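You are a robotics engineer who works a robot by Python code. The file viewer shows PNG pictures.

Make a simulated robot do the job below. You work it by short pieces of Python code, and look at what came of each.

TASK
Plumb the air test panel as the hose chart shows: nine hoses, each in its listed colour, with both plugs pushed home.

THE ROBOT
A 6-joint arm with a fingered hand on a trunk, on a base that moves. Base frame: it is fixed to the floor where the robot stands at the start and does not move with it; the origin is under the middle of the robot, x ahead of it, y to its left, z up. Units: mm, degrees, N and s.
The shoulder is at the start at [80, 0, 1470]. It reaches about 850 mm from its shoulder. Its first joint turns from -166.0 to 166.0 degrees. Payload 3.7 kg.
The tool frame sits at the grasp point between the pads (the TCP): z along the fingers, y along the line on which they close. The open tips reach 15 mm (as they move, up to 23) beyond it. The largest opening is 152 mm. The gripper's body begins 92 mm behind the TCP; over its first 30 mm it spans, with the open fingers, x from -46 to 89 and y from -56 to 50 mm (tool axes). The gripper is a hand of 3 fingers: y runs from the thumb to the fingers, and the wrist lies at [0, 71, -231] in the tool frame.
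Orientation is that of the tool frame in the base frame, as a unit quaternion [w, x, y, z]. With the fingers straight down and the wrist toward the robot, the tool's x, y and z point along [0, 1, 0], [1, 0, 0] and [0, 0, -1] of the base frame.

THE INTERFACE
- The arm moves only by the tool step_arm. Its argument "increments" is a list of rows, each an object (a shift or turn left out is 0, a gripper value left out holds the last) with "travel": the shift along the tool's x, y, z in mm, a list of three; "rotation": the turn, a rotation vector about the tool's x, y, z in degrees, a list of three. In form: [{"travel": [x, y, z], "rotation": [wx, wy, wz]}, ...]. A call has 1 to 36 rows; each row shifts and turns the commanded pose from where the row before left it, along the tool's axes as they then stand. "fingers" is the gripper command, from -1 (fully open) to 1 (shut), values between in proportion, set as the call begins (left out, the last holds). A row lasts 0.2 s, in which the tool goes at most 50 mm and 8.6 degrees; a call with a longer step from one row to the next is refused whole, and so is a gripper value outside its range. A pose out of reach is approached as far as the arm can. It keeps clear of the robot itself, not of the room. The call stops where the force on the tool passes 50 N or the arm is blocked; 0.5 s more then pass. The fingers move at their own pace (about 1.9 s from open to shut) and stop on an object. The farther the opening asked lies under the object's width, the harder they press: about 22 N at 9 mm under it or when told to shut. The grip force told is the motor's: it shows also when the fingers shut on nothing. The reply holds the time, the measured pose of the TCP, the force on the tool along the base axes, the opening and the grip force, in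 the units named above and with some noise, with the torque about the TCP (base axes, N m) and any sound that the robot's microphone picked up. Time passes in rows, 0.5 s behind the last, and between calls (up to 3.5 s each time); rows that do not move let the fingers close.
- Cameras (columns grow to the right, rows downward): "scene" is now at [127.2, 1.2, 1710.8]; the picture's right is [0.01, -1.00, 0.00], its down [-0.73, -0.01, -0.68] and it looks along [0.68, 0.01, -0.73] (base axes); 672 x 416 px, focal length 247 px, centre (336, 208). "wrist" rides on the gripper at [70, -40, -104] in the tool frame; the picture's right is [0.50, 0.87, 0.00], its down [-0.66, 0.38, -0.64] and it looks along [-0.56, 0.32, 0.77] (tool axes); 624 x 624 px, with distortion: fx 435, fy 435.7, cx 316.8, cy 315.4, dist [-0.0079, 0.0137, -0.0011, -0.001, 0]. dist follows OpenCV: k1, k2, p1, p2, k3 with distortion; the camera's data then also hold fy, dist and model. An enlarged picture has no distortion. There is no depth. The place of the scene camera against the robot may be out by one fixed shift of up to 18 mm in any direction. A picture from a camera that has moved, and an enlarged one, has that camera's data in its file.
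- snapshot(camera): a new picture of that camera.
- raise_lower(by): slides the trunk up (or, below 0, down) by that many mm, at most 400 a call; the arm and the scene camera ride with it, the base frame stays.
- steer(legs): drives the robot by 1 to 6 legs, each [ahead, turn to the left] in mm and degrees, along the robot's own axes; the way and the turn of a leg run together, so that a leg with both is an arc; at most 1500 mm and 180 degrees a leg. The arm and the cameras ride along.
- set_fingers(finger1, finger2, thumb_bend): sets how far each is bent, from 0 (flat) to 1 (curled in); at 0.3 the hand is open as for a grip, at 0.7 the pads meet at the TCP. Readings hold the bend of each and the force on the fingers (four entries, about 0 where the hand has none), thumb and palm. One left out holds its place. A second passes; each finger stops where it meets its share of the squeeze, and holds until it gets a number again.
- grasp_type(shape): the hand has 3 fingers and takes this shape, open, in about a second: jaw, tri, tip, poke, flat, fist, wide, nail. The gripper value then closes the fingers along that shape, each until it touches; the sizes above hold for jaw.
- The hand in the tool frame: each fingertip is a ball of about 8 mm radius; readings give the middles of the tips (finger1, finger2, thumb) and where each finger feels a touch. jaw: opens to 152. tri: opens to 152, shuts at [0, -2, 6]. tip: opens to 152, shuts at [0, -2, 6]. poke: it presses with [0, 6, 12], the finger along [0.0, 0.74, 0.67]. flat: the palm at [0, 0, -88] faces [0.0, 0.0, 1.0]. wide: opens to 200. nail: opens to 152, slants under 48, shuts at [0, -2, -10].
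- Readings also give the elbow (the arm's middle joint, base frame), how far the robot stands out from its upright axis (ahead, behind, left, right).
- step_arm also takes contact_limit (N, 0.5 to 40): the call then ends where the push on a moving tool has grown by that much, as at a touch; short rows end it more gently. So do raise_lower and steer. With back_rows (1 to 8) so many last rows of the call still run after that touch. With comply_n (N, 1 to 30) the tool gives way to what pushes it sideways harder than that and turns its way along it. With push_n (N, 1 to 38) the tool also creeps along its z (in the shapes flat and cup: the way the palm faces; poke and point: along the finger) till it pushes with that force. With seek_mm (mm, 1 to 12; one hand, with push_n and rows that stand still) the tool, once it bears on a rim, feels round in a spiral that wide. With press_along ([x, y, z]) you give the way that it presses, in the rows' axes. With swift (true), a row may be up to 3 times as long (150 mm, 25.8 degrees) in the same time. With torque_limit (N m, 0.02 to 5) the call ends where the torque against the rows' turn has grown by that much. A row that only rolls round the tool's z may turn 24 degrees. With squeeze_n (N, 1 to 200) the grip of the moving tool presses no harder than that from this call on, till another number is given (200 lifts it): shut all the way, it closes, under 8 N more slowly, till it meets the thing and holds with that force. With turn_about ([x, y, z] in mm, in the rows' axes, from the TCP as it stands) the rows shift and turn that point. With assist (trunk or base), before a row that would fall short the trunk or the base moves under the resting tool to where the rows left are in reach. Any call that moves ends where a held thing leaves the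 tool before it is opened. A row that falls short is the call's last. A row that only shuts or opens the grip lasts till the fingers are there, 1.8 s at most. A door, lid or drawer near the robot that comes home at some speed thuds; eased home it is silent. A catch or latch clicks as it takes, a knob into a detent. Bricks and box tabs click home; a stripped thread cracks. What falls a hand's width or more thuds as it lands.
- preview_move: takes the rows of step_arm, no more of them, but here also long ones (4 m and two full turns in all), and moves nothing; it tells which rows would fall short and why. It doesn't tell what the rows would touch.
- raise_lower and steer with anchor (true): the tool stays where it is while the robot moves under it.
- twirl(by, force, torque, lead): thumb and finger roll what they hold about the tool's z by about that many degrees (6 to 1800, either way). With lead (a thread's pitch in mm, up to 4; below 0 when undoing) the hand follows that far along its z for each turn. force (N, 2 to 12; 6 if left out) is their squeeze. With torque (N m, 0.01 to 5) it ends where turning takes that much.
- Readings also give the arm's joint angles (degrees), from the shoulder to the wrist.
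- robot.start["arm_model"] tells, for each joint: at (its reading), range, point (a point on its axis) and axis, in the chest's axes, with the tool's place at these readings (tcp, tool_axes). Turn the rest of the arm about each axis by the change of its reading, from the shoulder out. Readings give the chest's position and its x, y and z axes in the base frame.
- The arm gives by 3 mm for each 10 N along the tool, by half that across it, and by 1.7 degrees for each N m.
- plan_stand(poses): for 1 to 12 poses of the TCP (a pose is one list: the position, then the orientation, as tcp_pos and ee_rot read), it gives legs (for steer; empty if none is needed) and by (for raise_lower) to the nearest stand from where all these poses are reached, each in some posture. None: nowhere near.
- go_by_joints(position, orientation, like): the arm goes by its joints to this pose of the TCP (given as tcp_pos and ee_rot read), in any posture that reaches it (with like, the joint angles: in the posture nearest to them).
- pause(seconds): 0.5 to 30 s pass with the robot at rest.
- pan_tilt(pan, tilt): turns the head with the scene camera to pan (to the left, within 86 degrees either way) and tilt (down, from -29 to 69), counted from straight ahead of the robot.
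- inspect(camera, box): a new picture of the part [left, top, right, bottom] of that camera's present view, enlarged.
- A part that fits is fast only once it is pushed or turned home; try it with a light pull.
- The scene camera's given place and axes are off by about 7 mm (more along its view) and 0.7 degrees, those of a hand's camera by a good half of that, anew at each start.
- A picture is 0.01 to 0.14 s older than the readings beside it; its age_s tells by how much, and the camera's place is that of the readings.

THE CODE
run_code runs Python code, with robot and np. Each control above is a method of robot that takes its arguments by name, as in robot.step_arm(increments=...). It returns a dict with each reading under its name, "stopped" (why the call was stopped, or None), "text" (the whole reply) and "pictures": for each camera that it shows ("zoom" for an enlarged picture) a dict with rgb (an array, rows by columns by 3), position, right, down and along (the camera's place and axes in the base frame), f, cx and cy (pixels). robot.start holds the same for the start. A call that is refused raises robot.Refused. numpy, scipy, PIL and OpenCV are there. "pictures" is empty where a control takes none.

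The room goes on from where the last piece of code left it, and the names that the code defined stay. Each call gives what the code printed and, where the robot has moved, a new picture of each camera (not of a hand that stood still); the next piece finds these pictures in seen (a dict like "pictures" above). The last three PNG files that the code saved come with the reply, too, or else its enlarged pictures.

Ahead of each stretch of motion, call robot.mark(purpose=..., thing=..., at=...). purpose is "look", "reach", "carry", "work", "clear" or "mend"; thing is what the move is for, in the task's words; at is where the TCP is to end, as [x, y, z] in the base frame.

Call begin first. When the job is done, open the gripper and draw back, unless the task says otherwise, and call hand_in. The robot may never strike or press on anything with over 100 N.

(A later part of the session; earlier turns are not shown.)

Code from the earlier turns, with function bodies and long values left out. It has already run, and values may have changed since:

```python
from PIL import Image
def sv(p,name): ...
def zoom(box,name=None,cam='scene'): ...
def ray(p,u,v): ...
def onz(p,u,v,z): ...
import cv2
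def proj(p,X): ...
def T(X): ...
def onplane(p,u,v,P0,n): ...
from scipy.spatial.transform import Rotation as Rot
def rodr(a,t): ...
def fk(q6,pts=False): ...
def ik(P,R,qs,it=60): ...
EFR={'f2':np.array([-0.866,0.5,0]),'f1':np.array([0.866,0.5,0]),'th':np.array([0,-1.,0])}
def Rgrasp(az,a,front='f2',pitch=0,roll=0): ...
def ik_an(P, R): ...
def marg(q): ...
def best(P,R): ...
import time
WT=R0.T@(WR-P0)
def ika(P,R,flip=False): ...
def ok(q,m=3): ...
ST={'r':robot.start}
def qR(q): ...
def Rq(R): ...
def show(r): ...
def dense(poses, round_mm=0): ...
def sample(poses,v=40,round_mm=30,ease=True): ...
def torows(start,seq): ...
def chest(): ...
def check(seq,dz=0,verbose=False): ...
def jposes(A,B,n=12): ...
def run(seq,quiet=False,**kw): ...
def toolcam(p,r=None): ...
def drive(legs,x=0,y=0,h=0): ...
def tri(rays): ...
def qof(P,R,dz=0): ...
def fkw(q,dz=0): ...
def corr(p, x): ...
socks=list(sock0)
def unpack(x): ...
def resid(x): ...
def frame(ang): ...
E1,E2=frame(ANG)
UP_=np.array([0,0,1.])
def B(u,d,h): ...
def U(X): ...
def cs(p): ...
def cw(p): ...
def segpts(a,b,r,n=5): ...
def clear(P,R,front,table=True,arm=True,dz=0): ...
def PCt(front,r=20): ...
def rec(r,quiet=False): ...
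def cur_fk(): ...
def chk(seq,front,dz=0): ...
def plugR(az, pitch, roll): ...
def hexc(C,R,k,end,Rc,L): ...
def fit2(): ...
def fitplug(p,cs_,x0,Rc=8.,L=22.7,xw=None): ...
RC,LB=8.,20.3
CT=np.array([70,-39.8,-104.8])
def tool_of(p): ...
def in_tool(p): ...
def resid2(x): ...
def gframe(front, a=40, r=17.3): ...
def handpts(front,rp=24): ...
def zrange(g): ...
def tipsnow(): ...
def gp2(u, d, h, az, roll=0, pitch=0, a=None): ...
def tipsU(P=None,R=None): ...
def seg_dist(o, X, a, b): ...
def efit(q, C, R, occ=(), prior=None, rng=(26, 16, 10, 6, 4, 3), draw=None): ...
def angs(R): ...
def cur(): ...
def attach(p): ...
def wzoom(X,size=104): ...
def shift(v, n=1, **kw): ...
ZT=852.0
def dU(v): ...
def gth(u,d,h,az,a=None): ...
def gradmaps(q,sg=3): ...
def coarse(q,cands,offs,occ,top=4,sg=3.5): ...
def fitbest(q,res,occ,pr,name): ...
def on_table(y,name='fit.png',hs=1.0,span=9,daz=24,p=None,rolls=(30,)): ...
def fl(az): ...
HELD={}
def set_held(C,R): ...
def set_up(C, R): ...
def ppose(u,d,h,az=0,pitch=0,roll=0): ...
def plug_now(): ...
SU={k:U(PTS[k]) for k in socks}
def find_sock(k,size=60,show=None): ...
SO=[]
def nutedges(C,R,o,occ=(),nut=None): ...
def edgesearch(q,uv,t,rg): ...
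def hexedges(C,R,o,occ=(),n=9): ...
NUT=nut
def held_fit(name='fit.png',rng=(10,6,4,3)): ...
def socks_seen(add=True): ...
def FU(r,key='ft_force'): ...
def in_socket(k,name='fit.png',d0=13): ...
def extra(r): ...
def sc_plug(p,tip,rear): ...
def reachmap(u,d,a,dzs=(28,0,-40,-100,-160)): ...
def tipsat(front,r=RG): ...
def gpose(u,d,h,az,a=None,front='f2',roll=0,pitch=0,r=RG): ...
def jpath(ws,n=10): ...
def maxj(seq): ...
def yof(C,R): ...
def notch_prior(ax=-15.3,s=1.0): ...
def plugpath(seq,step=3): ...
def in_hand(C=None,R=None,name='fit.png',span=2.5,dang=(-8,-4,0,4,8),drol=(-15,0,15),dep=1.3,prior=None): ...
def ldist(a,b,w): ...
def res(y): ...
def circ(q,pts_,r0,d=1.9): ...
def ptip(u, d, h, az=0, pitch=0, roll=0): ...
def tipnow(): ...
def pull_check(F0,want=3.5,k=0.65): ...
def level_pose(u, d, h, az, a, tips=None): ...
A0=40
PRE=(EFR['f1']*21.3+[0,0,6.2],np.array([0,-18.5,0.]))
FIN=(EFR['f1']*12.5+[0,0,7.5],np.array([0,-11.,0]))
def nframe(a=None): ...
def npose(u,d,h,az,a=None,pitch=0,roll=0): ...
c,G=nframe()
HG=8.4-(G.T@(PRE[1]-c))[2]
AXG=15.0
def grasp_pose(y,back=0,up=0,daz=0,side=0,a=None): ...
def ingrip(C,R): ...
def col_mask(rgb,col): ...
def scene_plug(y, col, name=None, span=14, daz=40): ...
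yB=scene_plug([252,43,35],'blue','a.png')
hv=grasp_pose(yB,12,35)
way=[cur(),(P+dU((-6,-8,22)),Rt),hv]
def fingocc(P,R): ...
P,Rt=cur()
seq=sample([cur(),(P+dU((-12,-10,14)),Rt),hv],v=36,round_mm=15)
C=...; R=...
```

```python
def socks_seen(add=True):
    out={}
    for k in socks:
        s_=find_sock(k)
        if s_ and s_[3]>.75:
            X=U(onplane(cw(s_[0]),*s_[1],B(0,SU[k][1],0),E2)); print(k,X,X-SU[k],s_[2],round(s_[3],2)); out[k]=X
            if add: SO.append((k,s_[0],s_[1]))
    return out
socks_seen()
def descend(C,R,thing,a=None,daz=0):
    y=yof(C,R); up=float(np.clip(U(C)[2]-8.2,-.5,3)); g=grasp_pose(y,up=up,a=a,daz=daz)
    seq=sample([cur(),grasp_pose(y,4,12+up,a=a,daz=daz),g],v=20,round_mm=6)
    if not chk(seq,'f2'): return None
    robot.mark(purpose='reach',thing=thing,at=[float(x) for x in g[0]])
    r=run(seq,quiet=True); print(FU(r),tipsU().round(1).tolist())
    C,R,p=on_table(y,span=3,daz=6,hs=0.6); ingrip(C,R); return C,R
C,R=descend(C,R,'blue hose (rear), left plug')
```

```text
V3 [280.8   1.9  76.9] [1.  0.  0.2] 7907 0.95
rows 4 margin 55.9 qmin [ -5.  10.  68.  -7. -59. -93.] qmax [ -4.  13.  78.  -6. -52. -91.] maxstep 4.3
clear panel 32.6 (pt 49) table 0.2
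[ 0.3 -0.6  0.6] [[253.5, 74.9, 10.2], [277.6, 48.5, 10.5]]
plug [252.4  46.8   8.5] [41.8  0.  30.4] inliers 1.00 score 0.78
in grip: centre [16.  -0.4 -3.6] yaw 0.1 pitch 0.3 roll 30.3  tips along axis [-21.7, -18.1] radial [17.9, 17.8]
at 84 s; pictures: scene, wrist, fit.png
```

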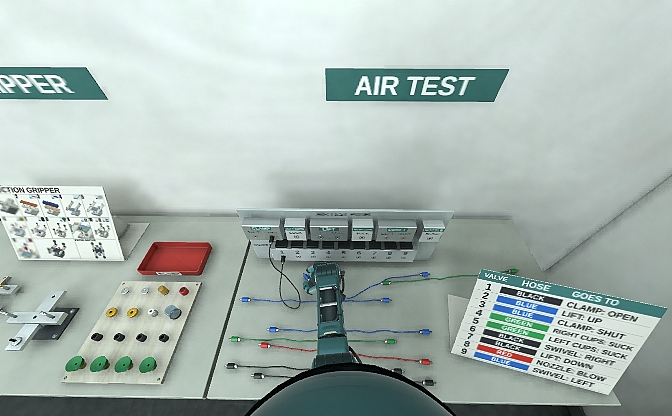

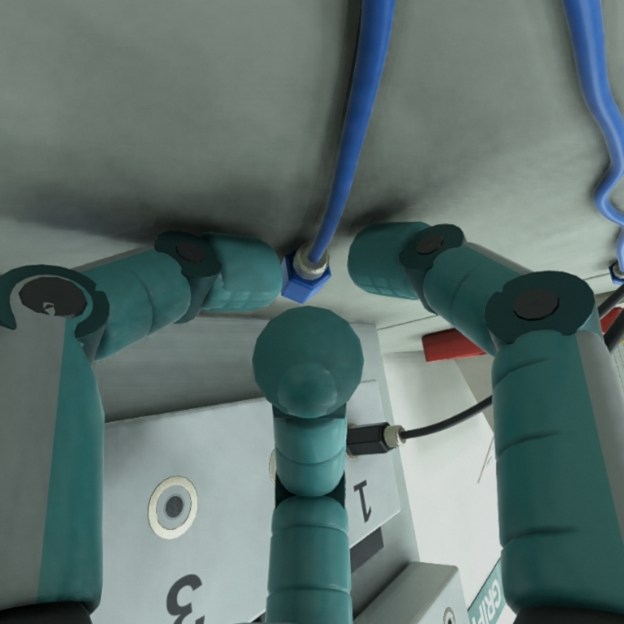

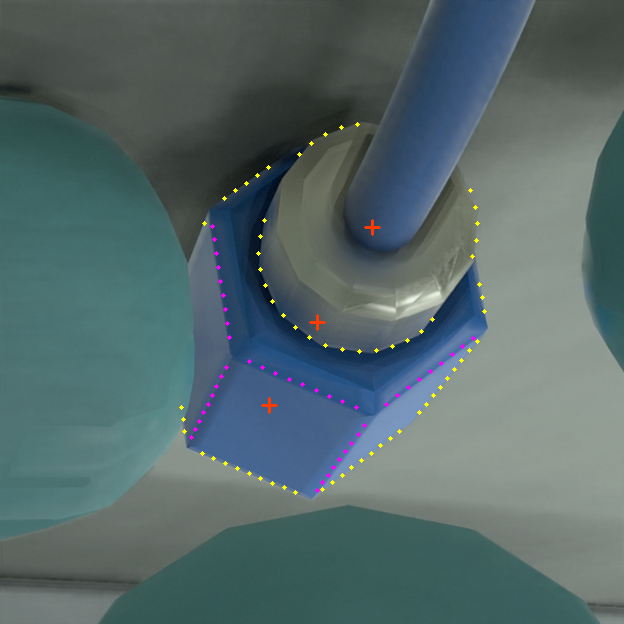

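```python
AXG=14.0
def settle_close(C,R,tol=0.9):
    P,Rt=cur(); c,G=nframe(); mid=P+Rt@c; f=R[:,0].copy(); f[2]=0; f/=np.linalg.norm(f)
    want=C-f*AXG; dv=want-mid; dv[2]=(U(C)[2]+0.2)-tipsU()[:,2].mean()
    print('trim',dv.round(1))
    if np.abs(dv).max()>tol:
        r=run([(P+dv*.6,Rt),(P+dv,Rt)],quiet=True); print(FU(r),tipsU().round(1).tolist())
    r=rec(robot.set_fingers(finger1=0.725,thumb_bend=0.655)); print(FU(r,'mean force'),tipsU().round(1).tolist(),'dist %.1f'%np.linalg.norm(np.subtract(*tipsnow())))
    P,Rt=cur(); mid=P+Rt@np.mean(tipsnow(),axis=0)
    return in_hand(mid+R[:,0]*15.3,R,prior=notch_prior(s=1.5),span=2.5)
C,R,inl=settle_close(C,R)
```

```text
trim [ 1.9  0.6 -1.6]
[ 0.2 -0.   0.6] [[252.3, 72.4, 7.9], [276.4, 46.1, 8.2]]
t 85.9 stop None tcp [1028.4, 55.3, 868.3] F [1.1, -0.3, -0.3] M [-0.03, -0.02, -0.01] bend [0.69, 1.0, 0.64] ff [5.8, 0.0, 0.0, 0.0, 6.3, 0.0]
   tips [[8.1, 5.2, 5.8], [19.4, -10.9, -46.9], [-0.4, -14.2, 0.5]] q [-5.2, 13.1, 0.0, 67.5, -7.3, -52.3, -91.1] chest [480.2, 60.9, 1477.7] base [484.5, 63.3, -12.2]
   ! touch: [[7.1, -0.5, 7.0], -, [3.6, -11.0, 7.1]]
[-0.1  0.2  0.1] [[254.7, 61.1, 11.0], [271.6, 47.3, 10.1]] dist 21.8
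held [252.6  42.2   9. ] [44.2 -2.5 52.1] inl 0.82 sc 0.45
in grip: centre [16.3 -2.7 -1.3] yaw 2.6 pitch -2.3 roll 52.0  tips along axis [-15.1, -16.9] radial [11.7, 10.1]
at 86 s; pictures: scene, wrist, fit.png
```

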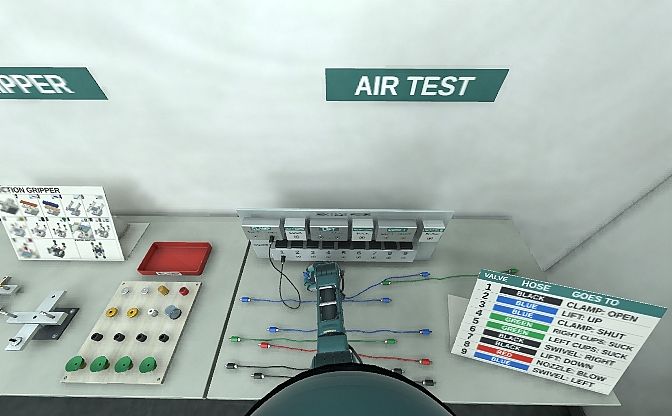

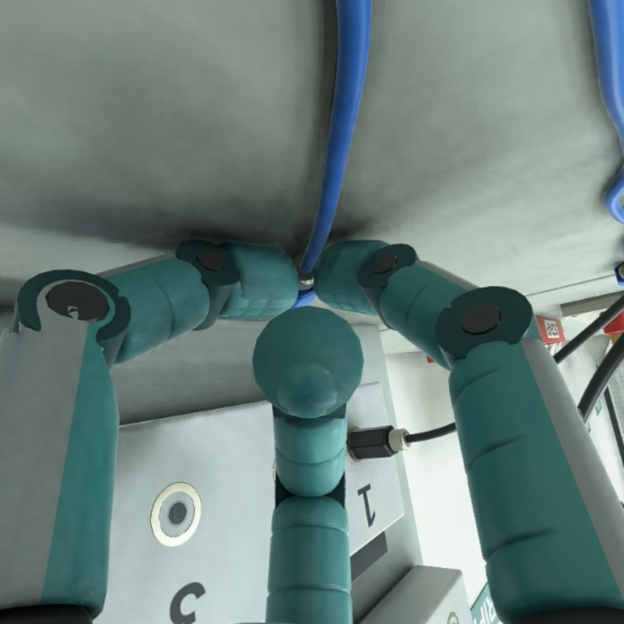

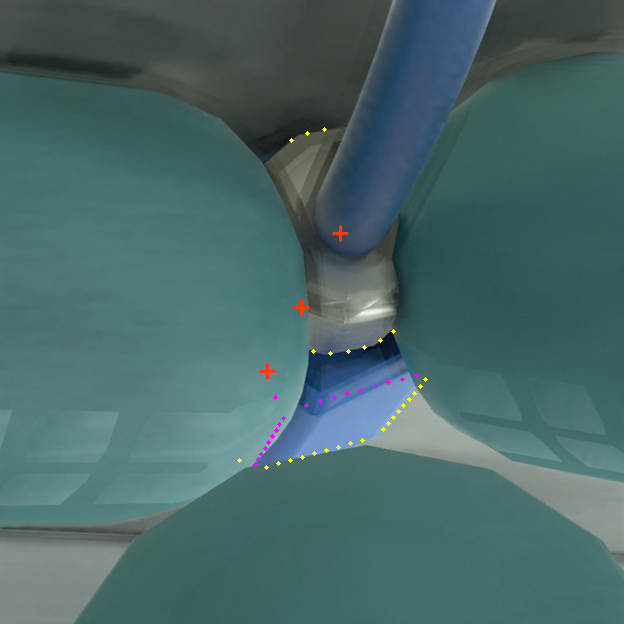

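```python
r=rec(robot.set_fingers(thumb_bend=0.655)); print(FU(r,'mean force'),tipsU().round(1).tolist(),'dist %.1f'%np.linalg.norm(np.subtract(*tipsnow())))
P,Rt=cur(); mid=P+Rt@np.mean(tipsnow(),axis=0)
C,R,inl=in_hand(mid+R[:,0]*15.5,R,prior=notch_prior(s=1.5),span=2.5)
```

```text
t 86.7 stop None tcp [1028.3, 55.0, 867.6] F [0.6, -0.1, 0.5] M [0.03, -0.03, -0.01] bend [0.68, 1.0, 0.66] ff [8.7, 0.0, 0.0, 0.0, 8.7, 0.1]
   tips [[10.8, 5.5, 7.1], [19.4, -10.9, -46.9], [0.1, -11.5, 0.1]] q [-5.2, 13.2, 0.0, 67.2, -7.3, -52.1, -91.1] chest [480.1, 60.9, 1477.7] base [484.5, 63.3, -12.2]
   ! touch: [[7.8, 0.8, 8.3], -, [4.4, -8.1, 9.4]]
[-0.2 -0.2  0.2] [[254.3, 63.1, 8.3], [269.9, 48.8, 10.7]] dist 21.3
held [251.9  45.1   7.9] [47.  -6.  34.8] inl 0.69 sc 0.31
in grip: centre [14.6 -0.2 -1.7] yaw 5.3 pitch -5.7 roll 34.7  tips along axis [-13.9, -15.9] radial [11.6, 9.6]
at 87 s; pictures: scene, wrist, fit.png
```

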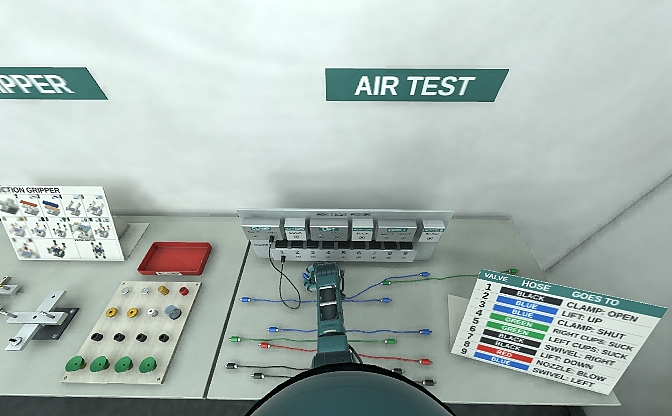

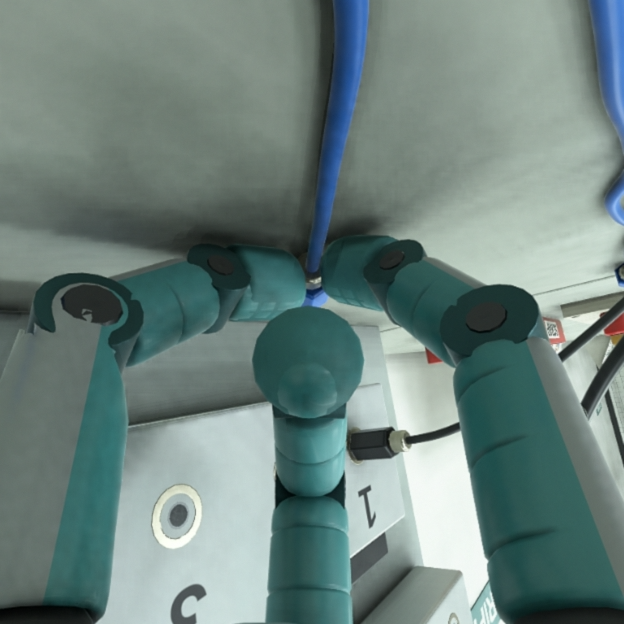

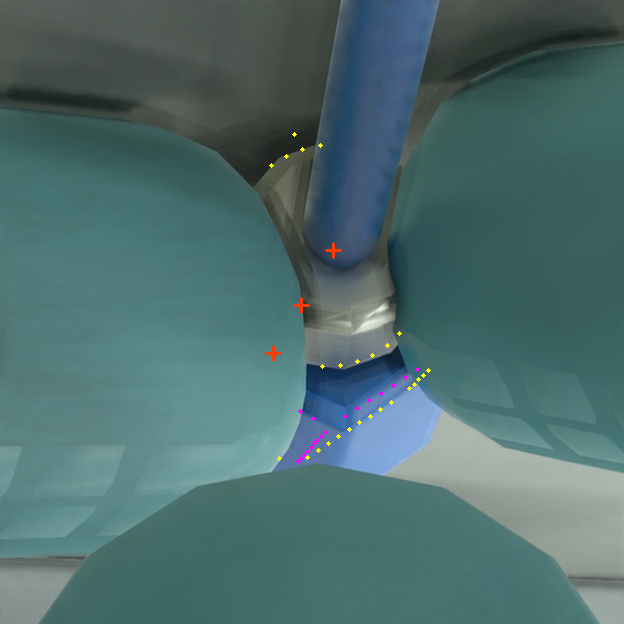

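```python
def finger_mask(rgb):
    hsv=cv2.cvtColor(cv2.GaussianBlur(np.ascontiguousarray(rgb),(0,0),1.5),cv2.COLOR_RGB2HSV).astype(int); H,S=hsv[...,0]*2,hsv[...,1]
    m=((H>160)&(H<200)&(S>70)).astype(np.uint8); m=cv2.morphologyEx(m,cv2.MORPH_OPEN,np.ones((9,9),np.uint8))
    n,lb,st,_=cv2.connectedComponentsWithStats(m); m=np.isin(lb,[i for i in range(1,n) if st[i,4]>6000]).astype(np.uint8)
    m=cv2.morphologyEx(m,cv2.MORPH_CLOSE,np.ones((11,11),np.uint8))
    return cv2.dilate(m,np.ones((7,7),np.uint8))>0
_t=np.radians(np.arange(0,360,20)); _h=np.radians(np.arange(6)*60)
MOD=np.vstack([np.c_[np.full(6,-LB/2),RC*np.cos(_h),RC*np.sin(_h)],np.c_[np.full(6,LB/2),RC*np.cos(_h),RC*np.sin(_h)],np.c_[np.full(18,NUT[1]),NUT[0]*np.cos(_t),NUT[0]*np.sin(_t)],np.c_[np.full(18,NUT[3]),NUT[2]*np.cos(_t),NUT[2]*np.sin(_t)]])
FN=np.c_[np.zeros(6),np.cos(_h+np.pi/6),np.sin(_h+np.pi/6)]
def region_fit(q,C,R,prior,angr=(18,22,30),seed=0,ntry=2500):
    rgb=q['rgb']; fm=finger_mask(rgb); k=3; N=624//k
    im=cv2.resize(np.log(rgb.astype(np.float32)+20),(N,N),interpolation=cv2.INTER_AREA); im=np.dstack([im.mean(2),(im[...,0]-im[...,2])*1.5,(im[...,1]-im.mean(2))*2.5])
    valid=cv2.resize(fm.astype(np.float32),(N,N),interpolation=cv2.INTER_AREA)<.05
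    nc=proj(q,C-R[:,0]*18.2)/k; yy,xx=np.mgrid[:N,:N]; cc=proj(q,C)/k
    valid&=(yy>nc[1]+16)&(np.hypot(xx-cc[0],yy-cc[1])<95)
    V=im[valid].astype(float); V2=(V**2).sum(1); o=np.array(q['position']); piv=C-R[:,0]*15.3
    def pose(x):
        R1=R@Rot.from_euler('ZYX',x[3:],degrees=True).as_matrix(); return piv+R@x[:3]+R1[:,0]*15.3,R1
    def cost(x):
        C1,R1=pose(x); uv=np.rint(((proj(q,C1+MOD@R1.T)+.5)/k-.5)*16).astype(np.int32); L=np.zeros((N,N),np.uint8); ol=R1.T@(o-C1)
        for j in range(6):
            if FN[j]@ol>RC*.866: cv2.fillConvexPoly(L,uv[[j,(j+1)%6,6+(j+1)%6,6+j]],j+1,shift=4)
        cv2.fillConvexPoly(L,uv[:6],7,shift=4); cv2.fillConvexPoly(L,cv2.convexHull(uv[12:]),8,shift=4)
        l=L[valid]; n=np.bincount(l,minlength=9)+1e-6
        ss=np.bincount(l,V2,9)-sum(np.bincount(l,V[:,c],9)**2 for c in range(3))/n
        return np.log(ss.sum())+0.012*np.sum(np.square(prior(C1,R1)))
    rs=np.random.RandomState(seed); sc=np.array([1,2.5,2.5,*angr])
    X=rs.uniform(-1,1,(ntry,6))*sc; X[0]=0; c=np.array([cost(x) for x in X]); outs=[]
    for i in np.argsort(c)[:7]:
        x,cx=X[i],c[i]
        for s_ in(.25,.12,.06,.03):
            for _ in range(130):
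                y=x+rs.randn(6)*sc*s_*(rs.rand(6)<.6); cy=cost(y)
                if cy<cx: x,cx=y,cy
        outs.append((cx,x))
    outs.sort(key=lambda t:t[0]); print('  region',[(round(a,3),b[3:].round().tolist()) for a,b in outs[:4]])
    return pose(outs[0][1]),fm
def draw_model(q,C,R,name,fm=None):
    I=(255*(np.ascontiguousarray(q['rgb'])/255.)**.7).astype(np.uint8); Lc,D,sil=hexedges(C,R,np.array(q['position']))
    for p_,s_ in zip(proj(q,C+Lc@R.T),sil):
        a,b=int(round(p_[0])),int(round(p_[1])); hid=fm is not None and 0<=a<624 and 0<=b<624 and fm[b,a]
        cv2.circle(I,(a,b),1 if hid else 2,(0,0,0) if hid else((255,255,0) if s_ else(255,0,255)),-1)
    for p_ in proj(q,np.array([C+R[:,0]*x for x in(-18.2,20.5)])): cv2.drawMarker(I,(int(p_[0]),int(p_[1])),(255,60,0),cv2.MARKER_CROSS,14,2)
    Image.fromarray(I).save(name)
def in_hand(C=None,R=None,name='fit.png',prior=None,span=None,angr=(18,22,30)):
    if C is None: C,R=plug_now()
    P,Rt=cur(); mid=P+Rt@np.mean(tipsnow(),axis=0); C=mid+R[:,0]*15.5; prior=prior or notch_prior(-15.5,1.2)
    p=wzoom(C-R[:,0]*3); q=cw(p)
    (C1,R1),fm=region_fit(q,C,R,prior,angr)
    C2,R2,inl=efit(q,C1,R1,fingocc(P,Rt),prior,rng=(7,5,3))
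    print('  region pose',U(C1),angs(R1),'tip',U(C1+R1[:,0]*20.5)); print('  edge pose  ',U(C2),angs(R2),'tip',U(C2+R2[:,0]*20.5),'inl %.2f'%inl); ingrip(C2,R2)
    draw_model(q,C2,R2,name,fm); ST['q']=q; ST['reg']=(C1,R1); return C2,R2,inl
t0=time.time(); C,R,inl=in_hand(C,plugR(44,0,45)); print(time.time()-t0)
```

```text
region [(np.float64(5.258), [5.0, 0.0, -14.0]), (np.float64(5.259), [4.0, 0.0, -11.0]), (np.float64(5.26), [4.0, 1.0, -11.0]), (np.float64(5.265), [4.0, 1.0, -11.0])]
  region pose [251.8  45.5  10.1] [47.5  2.9 30.9] tip [236.7  31.7  11.1]
  edge pose   [250.5  44.7   9.8] [47.2  2.9 31.3] tip [235.5  30.8  10.8] inl 0.83
in grip: centre [15.8  0.7  0.2] yaw 5.6 pitch 3.2 roll 31.2  tips along axis [-15.3, -16.9] radial [10.9, 10.3]
4.7927632331848145
at 87 s; pictures: fit.png
```

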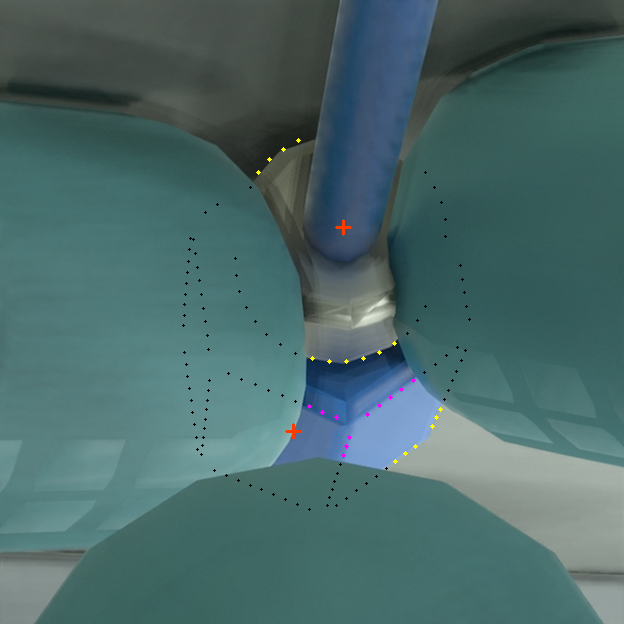

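```python
for k in socks:
    if k[0]=='V' and k!='V1': SU[k]=np.array([170.1+55.05*(int(k[1])-1),1.9,76.7])
def carry(vias,k,dtip=16,roll=0,v=36,thing='',pitch=0,go=True):
    S=SU[k]; end=ptip(S[0],dtip,S[2],pitch=pitch,roll=roll)
    ws=[cur()]+vias+[end]
    seq=sample(ws,v=v,round_mm=25); okk=chk(seq,'f2'); plugpath(seq)
    if okk and go:
        robot.mark(purpose='carry',thing=thing,at=[float(x) for x in end[0]]); r=run(seq); return r
set_held(C,R); set_up(C,R)
r=carry([ppose(258,58,40,38),ppose(280,70,76,5)],'V3',thing='blue hose plug to valve 3')
C,R,inl=in_hand(); print('socket',SU['V3']); socks_seen()
```

```text
rows 10 margin 24.9 qmin [-17.   5.  71. -27. -90. -88.] qmax [ -6.  12.  93.  -9. -56. -37.] maxstep 7.0
clear panel 35.8 (pt 49) table 6.5
[[252, 48, 17, 45, 2], [264, 61, 50, 29, 0], [276, 67, 69, 11, 0], [280, 36, 77, 0, 0]]
t 89.2 stop None tcp [1027.4, 33.6, 936.7] F [0.6, -0.1, 0.0] M [-0.02, -0.01, -0.04] bend [0.67, 1.0, 0.66] ff [8.6, 0.0, 0.0, 0.0, 8.5, 0.1]
   tips [[10.8, 5.5, 7.1], [19.4, -10.9, -46.9], [0.1, -11.5, 0.1]] q [-17.2, 11.3, 0.0, 86.3, -26.4, -90.4, -37.7] chest [480.3, 61.0, 1477.7] base [484.5, 63.3, -12.2]
   ! touch: [[7.8, 1.6, 8.1], -, [5.5, -8.3, 8.5]]
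  region [(np.float64(5.491), [1.0, 1.0, -1.0]), (np.float64(5.491), [1.0, 1.0, 1.0]), (np.float64(5.496), [1.0, 1.0, 0.0]), (np.float64(5.5), [1.0, 0.0, 1.0])]
  region pose [280.1  37.7  77.4] [ 1.8 -0.1 30.4] tip [279.4  17.2  77.4]
  edge pose   [279.8  37.1  77.2] [ 1.7 -0.7 32.9] tip [279.2  16.6  76.9] inl 0.71
in grip: centre [15.8  1.4 -0. ] yaw 7.1 pitch 2.7 roll 32.7  tips along axis [-15.1, -17.3] radial [10.6, 10.6]
socket [280.2   1.9  76.7]
at 89 s; pictures: scene, wrist, fit.png
```

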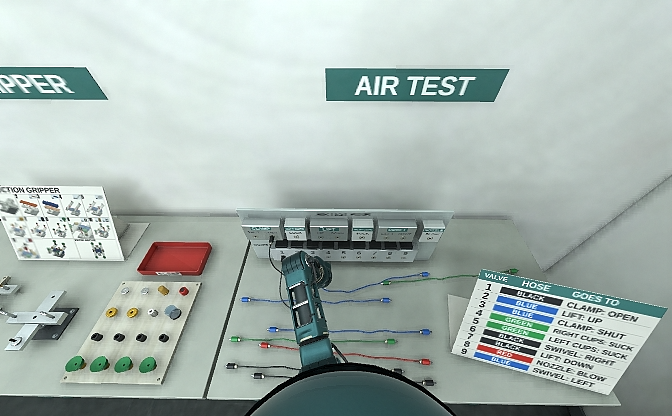

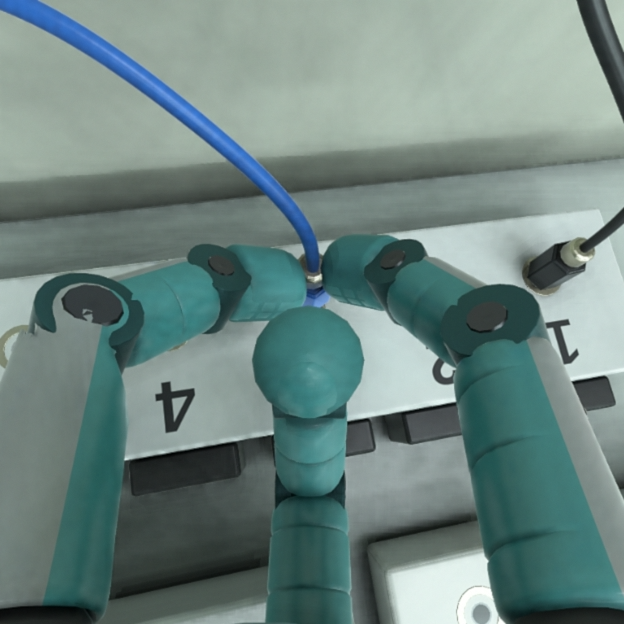

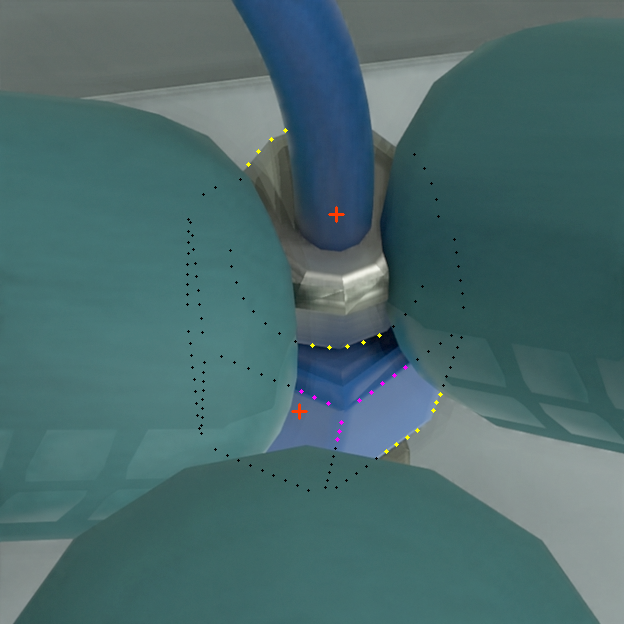

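```python
def insert(k,C,R,thing,roll=0,pitch=0,off=(0,0),auto=True):
    set_held(C,R); HELD['up']=cur()[1].T@UP_; S=SU[k]; u_,h_=S[0]+off[0],S[2]+off[1]
    robot.mark(purpose='work',thing=thing,at=[float(x) for x in ptip(u_,-8.3,h_,pitch=pitch)[0]])
    seq=sample([cur(),ptip(u_,7,h_,pitch=pitch)],v=4.5,ease=False)+[ptip(u_,d,h_,pitch=pitch) for d in np.arange(5,-8,-1.7)]
    print('end clearance',clear(*ptip(u_,-8.3,h_,pitch=pitch),'f2')[0],qof(*ptip(u_,-8.3,h_,pitch=pitch)))
    r=run(seq,contact_limit=4.5,quiet=True); t=tipnow(); print('fed: F',FU(r),'tip',t,'socket',S,r.get('heard'))
    if auto and t[1]<S[1]-2.5: return press(k,u_,h_)
    return False
def press(k,u_,h_,lim=15,n=13):
    t=tipnow(); P,Rt=cur(); F=FU(ST['r']); du,dh=np.clip([u_-t[0],h_-t[2]],-1,1)*.5
    seq=[(P+dU((min(1,i/2)*du,-1.5*i,min(1,i/2)*dh)),Rt) for i in range(1,n+1)]
    r=run(seq,contact_limit=lim,quiet=True); print('pressed: F',FU(r),'tip',tipnow(),'heard',r.get('heard'),'ff',r['finger forces'])
    return 'snap' in str(r.get('heard'))
def finish(k,thing):
    robot.mark(purpose='work',thing='light pull on '+thing,at=[float(x) for x in cur()[0]-E2*3])
    pull_check(FU(ST['r'])[1])
    robot.mark(purpose='clear',thing=thing,at=[float(x) for x in cur()[0]+dU((0,30,30))])
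    r=rec(robot.set_fingers(finger1=0.63,thumb_bend=0.608),quiet=True); print(r['fingertips'],r.get('heard'))
    C,R,p=in_socket(k,d0=10.3,name='a.png'); return C,R
okk=insert('V3',C,R,'push blue plug home in valve 3')
if okk: finish('V3','blue plug in valve 3')
p=zoom([215,200,465,390],'s.png')
```

```text
end clearance (np.float64(14.370398862872904), 8) [-16.6  15.3  80.2 -26.8 -88.4 -35.4]
STOPPED stopped in row 11: the force on the tool changed by as much as was asked; the commanded pose now lies on the row's line, as far along as the tool got
fed: F [0.5 0.6 0.2] tip [280.5  -2.4  77.8] socket [280.2   1.9  76.7] None
STOPPED stopped in row 12: the held thing left the tool; the commanded pose is now the measured one
pressed: F [-2.4  1.5  7. ] tip [277.9 -16.1  81. ] heard None ff [2.0, 0.1, 0.0, 0.0, 6.1, 0.0]
at 95 s; pictures: scene, wrist, s.png
```

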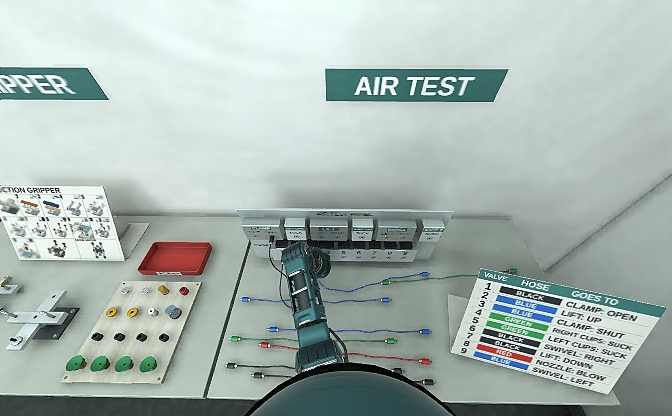

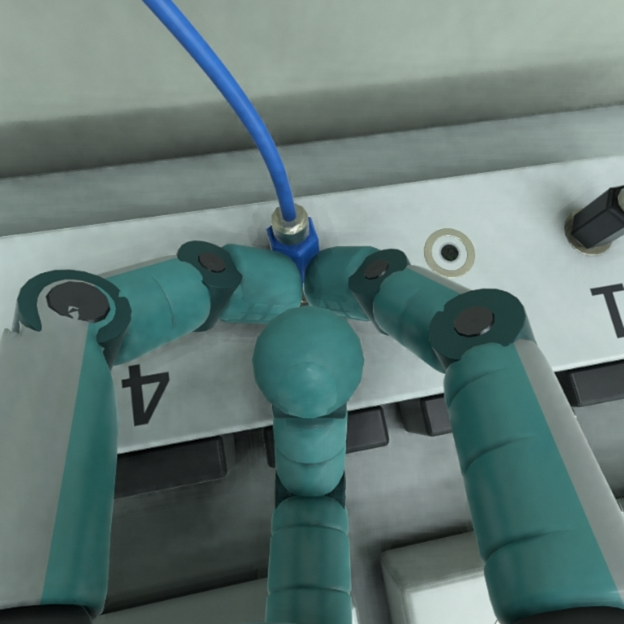

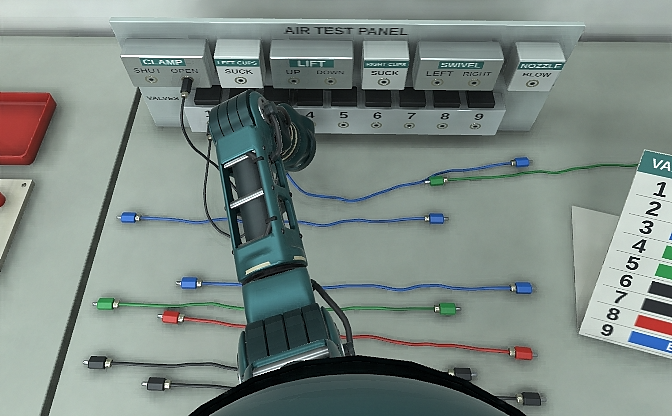

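```python
print(ST['r']['fingertips'],tipsU())
robot.mark(purpose='mend',thing='blue plug half in valve 3: open and take hold again',at=[float(x) for x in cur()[0]])
r=rec(robot.set_fingers(finger1=0.62,thumb_bend=0.60)); print(FU(r,'mean force'),tipsU())
C,R,p=in_socket('V3',d0=13,name='a.png')
```

```text
[[6.5, 3.5, 5.0], [19.4, -10.9, -46.9], [-0.1, -13.4, -1.3]] [[271.7  18.3  82.6]
 [290.3  23.   82.6]]
t 95.9 stop None tcp [1059.1, 29.2, 934.4] F [0.3, 0.7, 0.0] M [0.05, -0.01, -0.05] bend [0.62, 1.0, 0.6] ff [0.0, 0.0, 0.0, 0.1, 0.0, 0.0]
   tips [[21.0, 11.5, 5.6], [19.4, -10.9, -46.9], [-0.2, -20.2, -1.6]] q [-16.4, 16.6, 0.0, 78.1, -26.4, -87.2, -34.9] chest [480.2, 61.4, 1477.3] base [484.5, 63.3, -12.3]
[-0.6  0.2  1.5] [[257.1  25.5  74.8]
 [295.9  25.4  75.1]]
in socket [279.9  17.3  74.1] [ 2.8  6.1 23.2] inl 0.82 sc 0.75 pin at face [-1.1  0.1 -1. ]
at 96 s; pictures: scene, wrist, a.png
```

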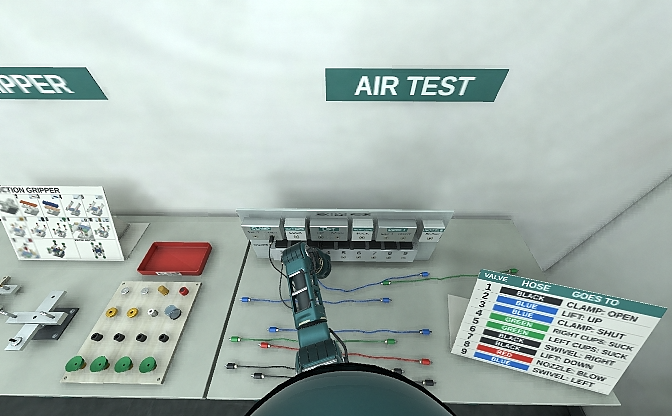

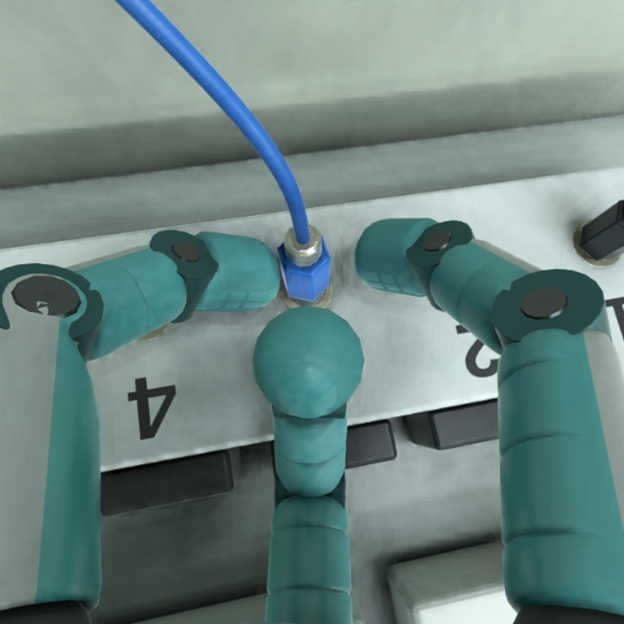

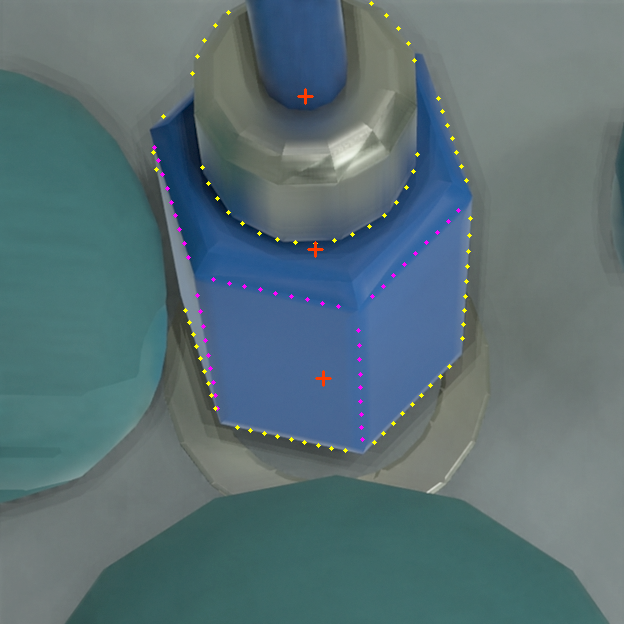

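```python
def regrip_nut(C,R,back=14.6,dz=-0.3):
    N=U(C-R[:,0]*back); g=npose(N[0],N[1],N[2]+dz,0); P,Rt=cur()
    seq=sample([cur(),g],v=12); print(tipsU(*g).round(1).tolist(),clear(*g,'f2')[0]); r=run(seq,quiet=True)
    P,Rt=cur(); c,G=nframe(); err=(B(N[0],N[1],N[2]+dz)-(P+Rt@c)); print('err',U(P+Rt@c)-N)
    if np.abs(err).max()>1.0: r=run([(P+err,Rt)],quiet=True); P,Rt=cur(); print('err',U(P+Rt@c)-N)
    r=rec(robot.set_fingers(finger1=0.735,thumb_bend=0.655),quiet=True); print(FU(r,'mean force'),r['finger forces'],r['fingertips'],tipsU().round(1).tolist())
    if min(r['finger forces'][0],r['finger forces'][4])<9:
        r=rec(robot.set_fingers(thumb_bend=0.655),quiet=True); print(FU(r,'mean force'),r['finger forces'],r['fingertips'],tipsU().round(1).tolist())
regrip_nut(C,R)
C,R,inl=in_hand(C,R)
```

```text
[[261.3, 39.6, 69.8], [299.7, 34.6, 70.7]] (np.float64(17.767353985365663), 8)
err [ 0.1 -0.1 -0.7]
[ 0.1  1.5 -0. ] [6.5, 0.0, 0.0, 0.0, 6.1, 0.1] [[11.9, 7.2, 5.5], [19.4, -10.9, -46.9], [0.0, -11.1, -2.3]] [[269.8, 35.1, 72.3], [292.8, 34.7, 75.3]]
[-0.   2.6 -0.1] [7.2, 0.0, 0.0, 0.0, 7.0, 0.1] [[12.0, 6.8, 7.7], [19.4, -10.9, -46.9], [0.0, -11.1, -2.3]] [[269.6, 34.0, 70.0], [292.8, 34.8, 74.9]]
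  region [(np.float64(5.821), [-2.0, -3.0, -2.0]), (np.float64(5.829), [-2.0, -5.0, -3.0]), (np.float64(5.831), [-2.0, -9.0, -2.0]), (np.float64(5.837), [-2.0, -9.0, -3.0])]
  region pose [282.4  19.7  76. ] [ 0.1  8.5 21.7] tip [282.4  -0.6  79. ]
  edge pose   [281.8  18.9  75.5] [ 1.7  6.9 21.2] tip [281.2  -1.5  78. ] inl 0.88
in grip: centre [14.5 -0.3  3.8] yaw 1.8 pitch 7.3 roll 21.1  tips along axis [-15.4, -16.2] radial [13.2, 10.7]
at 100 s; pictures: scene, wrist, fit.png
```

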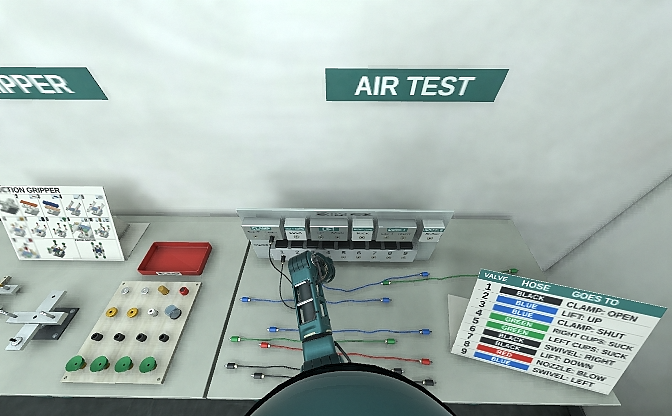

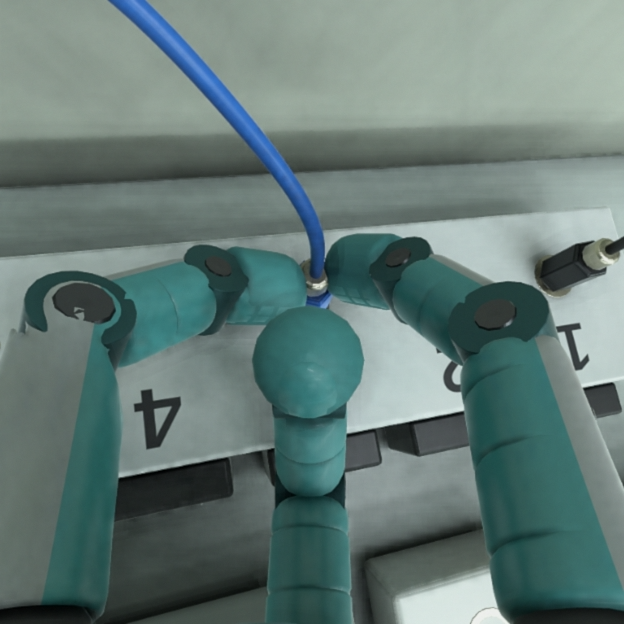

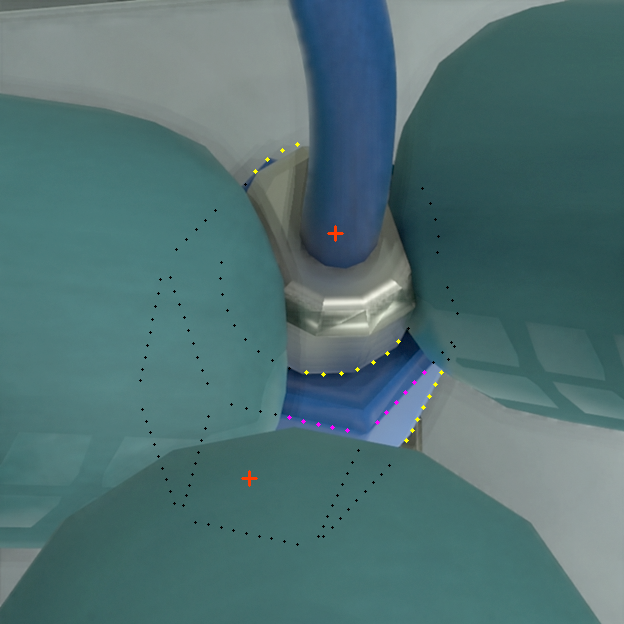

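```python
print(ST['r']['bend'])
r=rec(robot.set_fingers(finger1=0.76,thumb_bend=0.67)); print(FU(r,'mean force'),tipsU().round(1).tolist())
C,R,inl=in_hand(C,R)
```

```text
[0.67, 1.0, 0.65]
t 100.4 stop None tcp [1043.8, 26.1, 930.6] F [-6.2, -3.1, 0.8] M [-0.01, 0.07, -0.15] bend [0.67, 1.0, 0.69] ff [12.5, 0.0, 0.1, 0.0, 20.4, 0.0]
   tips [[12.0, 6.8, 7.7], [19.4, -10.9, -46.9], [-1.4, -8.7, 3.2]] q [-14.8, 11.8, 0.0, 82.9, -26.3, -81.8, -41.8] chest [476.5, 59.5, 1478.2] base [484.4, 63.3, -12.3]
   ! touch: [[9.8, 1.5, 7.5], -, [-0.4, -5.9, 8.7]]
[2.3 4.8 0.6] [[273.4, 36.5, 70.8], [293.8, 32.4, 73.4]]
  region [(np.float64(5.495), [2.0, -4.0, 5.0]), (np.float64(5.496), [2.0, -5.0, 5.0]), (np.float64(5.51), [2.0, -9.0, 4.0]), (np.float64(5.525), [3.0, -7.0, 4.0])]
  region pose [283.7  19.3  75.9] [ 2.2 11.5 26.3] tip [282.9  -0.7  80. ]
  edge pose   [282.6  18.5  74.7] [ 5.4  7.1 25.8] tip [280.7  -1.7  77.2] inl 0.84
in grip: centre [17.4  2.6  2.1] yaw 5.6 pitch 7.3 roll 25.9  tips along axis [-17.4, -14.9] radial [11.0, 9.8]
at 100 s; pictures: scene, wrist, fit.png
```

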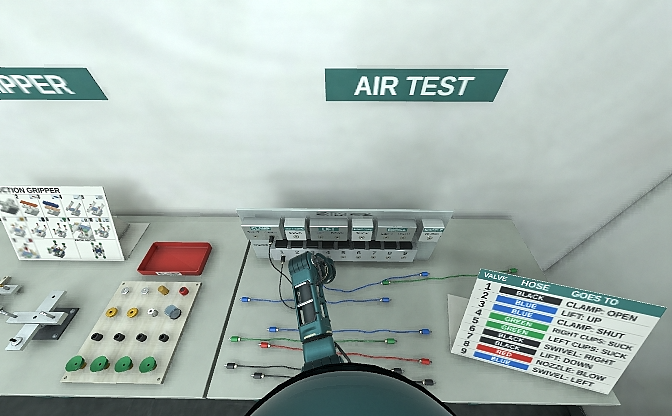

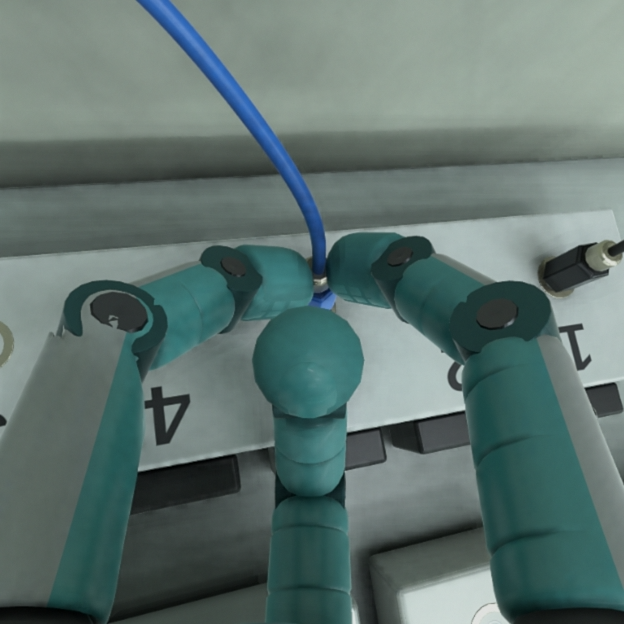

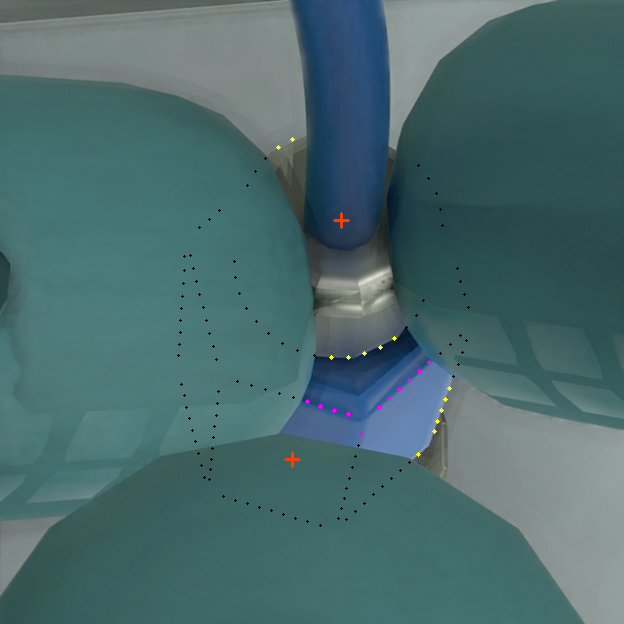

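```python
set_held(C,R)
robot.mark(purpose='work',thing='press blue plug home in valve 3',at=[float(x) for x in cur()[0]+E2*6])
P,Rt=cur(); seq=[(P+dU((-min(1,i/3)*1.0,-1.4*i,min(1,i/3)*2.2)),Rt) for i in range(1,13)]
r=run(seq,contact_limit=14); print('pressed: F',FU(r),'tip',tipnow(),'heard',r.get('heard'))
if 'snap' in str(r.get('heard')): finish('V3','blue plug in valve 3')
```

```text
t 102.9 stop stopped in row 10: the force on the tool changed by as much as was asked; the commanded pose now lies on the row's line, as far along as the tool got tcp [1044.3, 23.9, 928.2] F [-5.0, -0.1, 1.4] M [0.0, 0.09, -0.06] bend [0.66, 1.0, 0.69] ff [12.3, 0.0, 0.1, 0.1, 17.0, 0.0]
   tips [[12.8, 7.3, 6.8], [19.4, -10.9, -46.9], [0.1, -7.2, 1.9]] q [-14.5, 12.8, 0.0, 81.7, -26.1, -82.5, -42.4] chest [477.3, 60.4, 1476.8] base [484.7, 63.3, -12.2]
   ! touch: [[10.2, 3.5, 6.5], -, [-0.8, -4.9, 9.0]]
STOPPED stopped in row 10: the force on the tool changed by as much as was asked; the commanded pose now lies on the row's line, as far along as the tool got
pressed: F [1.2 4.9 1.4] tip [281.6  -3.9  74.2] heard None
at 103 s; pictures: scene, wrist
```

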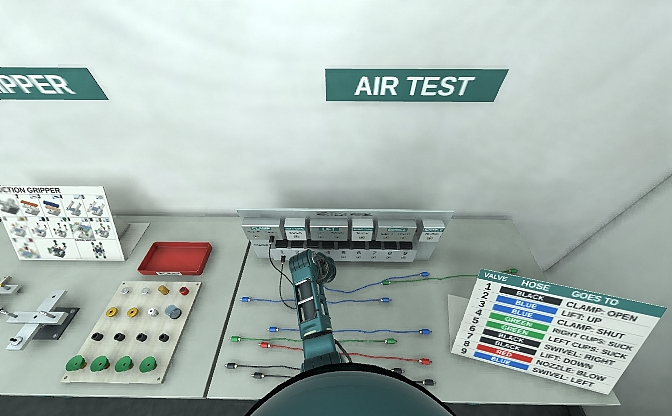

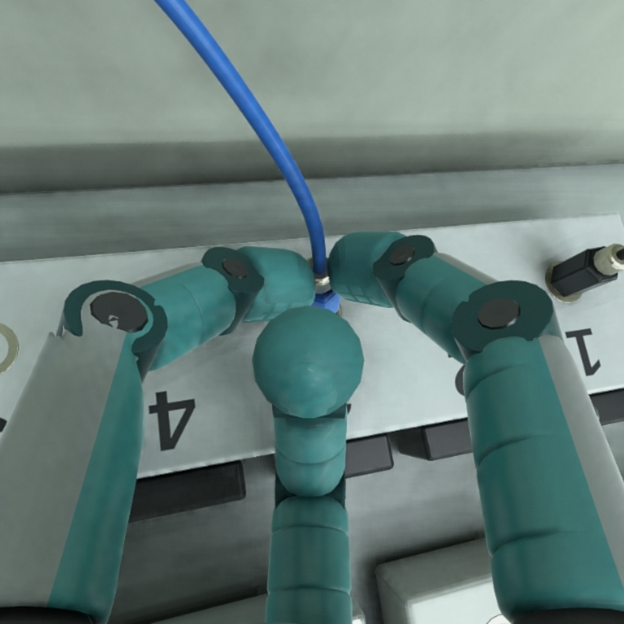

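```python
C,R,inl=in_hand(); print('nut',U(C-R[:,0]*15),tipsU(),SU['V3'])
w=attach(seen['wrist']); q=cw(w); I=np.ascontiguousarray(w['rgb']).copy(); I=cv2.resize(I,None,fx=2,fy=2,interpolation=cv2.INTER_CUBIC)
def rings(q,I,k=1):
    t=np.radians(np.arange(0,360,15))
    for s_ in socks:
        X=B(*SU[s_])+9.4*(np.cos(t)[:,None]*E1+np.sin(t)[:,None]*UP_)
        if ((X-q['position'])@q['along']).min()<30: continue
        for p_ in (proj(q,X)+.5)*k-.5:
            if np.abs(p_).max()<5000: cv2.circle(I,(int(round(p_[0])),int(round(p_[1]))),1,(255,0,0),-1)
    return I
Image.fromarray(rings(q,I,2)[400:900]).save('a.png')
Image.fromarray(rings(ST['q'],np.ascontiguousarray(ST['q']['rgb']).copy())).save('b.png')
```

```text
region [(np.float64(5.559), [3.0, -2.0, 1.0]), (np.float64(5.563), [3.0, -2.0, 2.0]), (np.float64(5.572), [3.0, -7.0, -0.0]), (np.float64(5.596), [3.0, -4.0, -55.0])]
  region pose [282.9  18.8  73.6] [ 7.3  9.1 26.5] tip [280.3  -1.3  76.8]
  edge pose   [282.5  18.4  73.2] [ 8.5  8.  30.2] tip [279.5  -1.7  76.1] inl 0.89
in grip: centre [15.4  3.5  3.2] yaw 8.8 pitch 9.3 roll 30.3  tips along axis [-16.1, -15.0] radial [11.5, 8.4]
nut [284.7  33.   71.1] [[273.7  35.5  69. ]
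 [293.   32.   72. ]] [280.2   1.9  76.7]
at 103 s; pictures: fit.png, a.png, b.png
```

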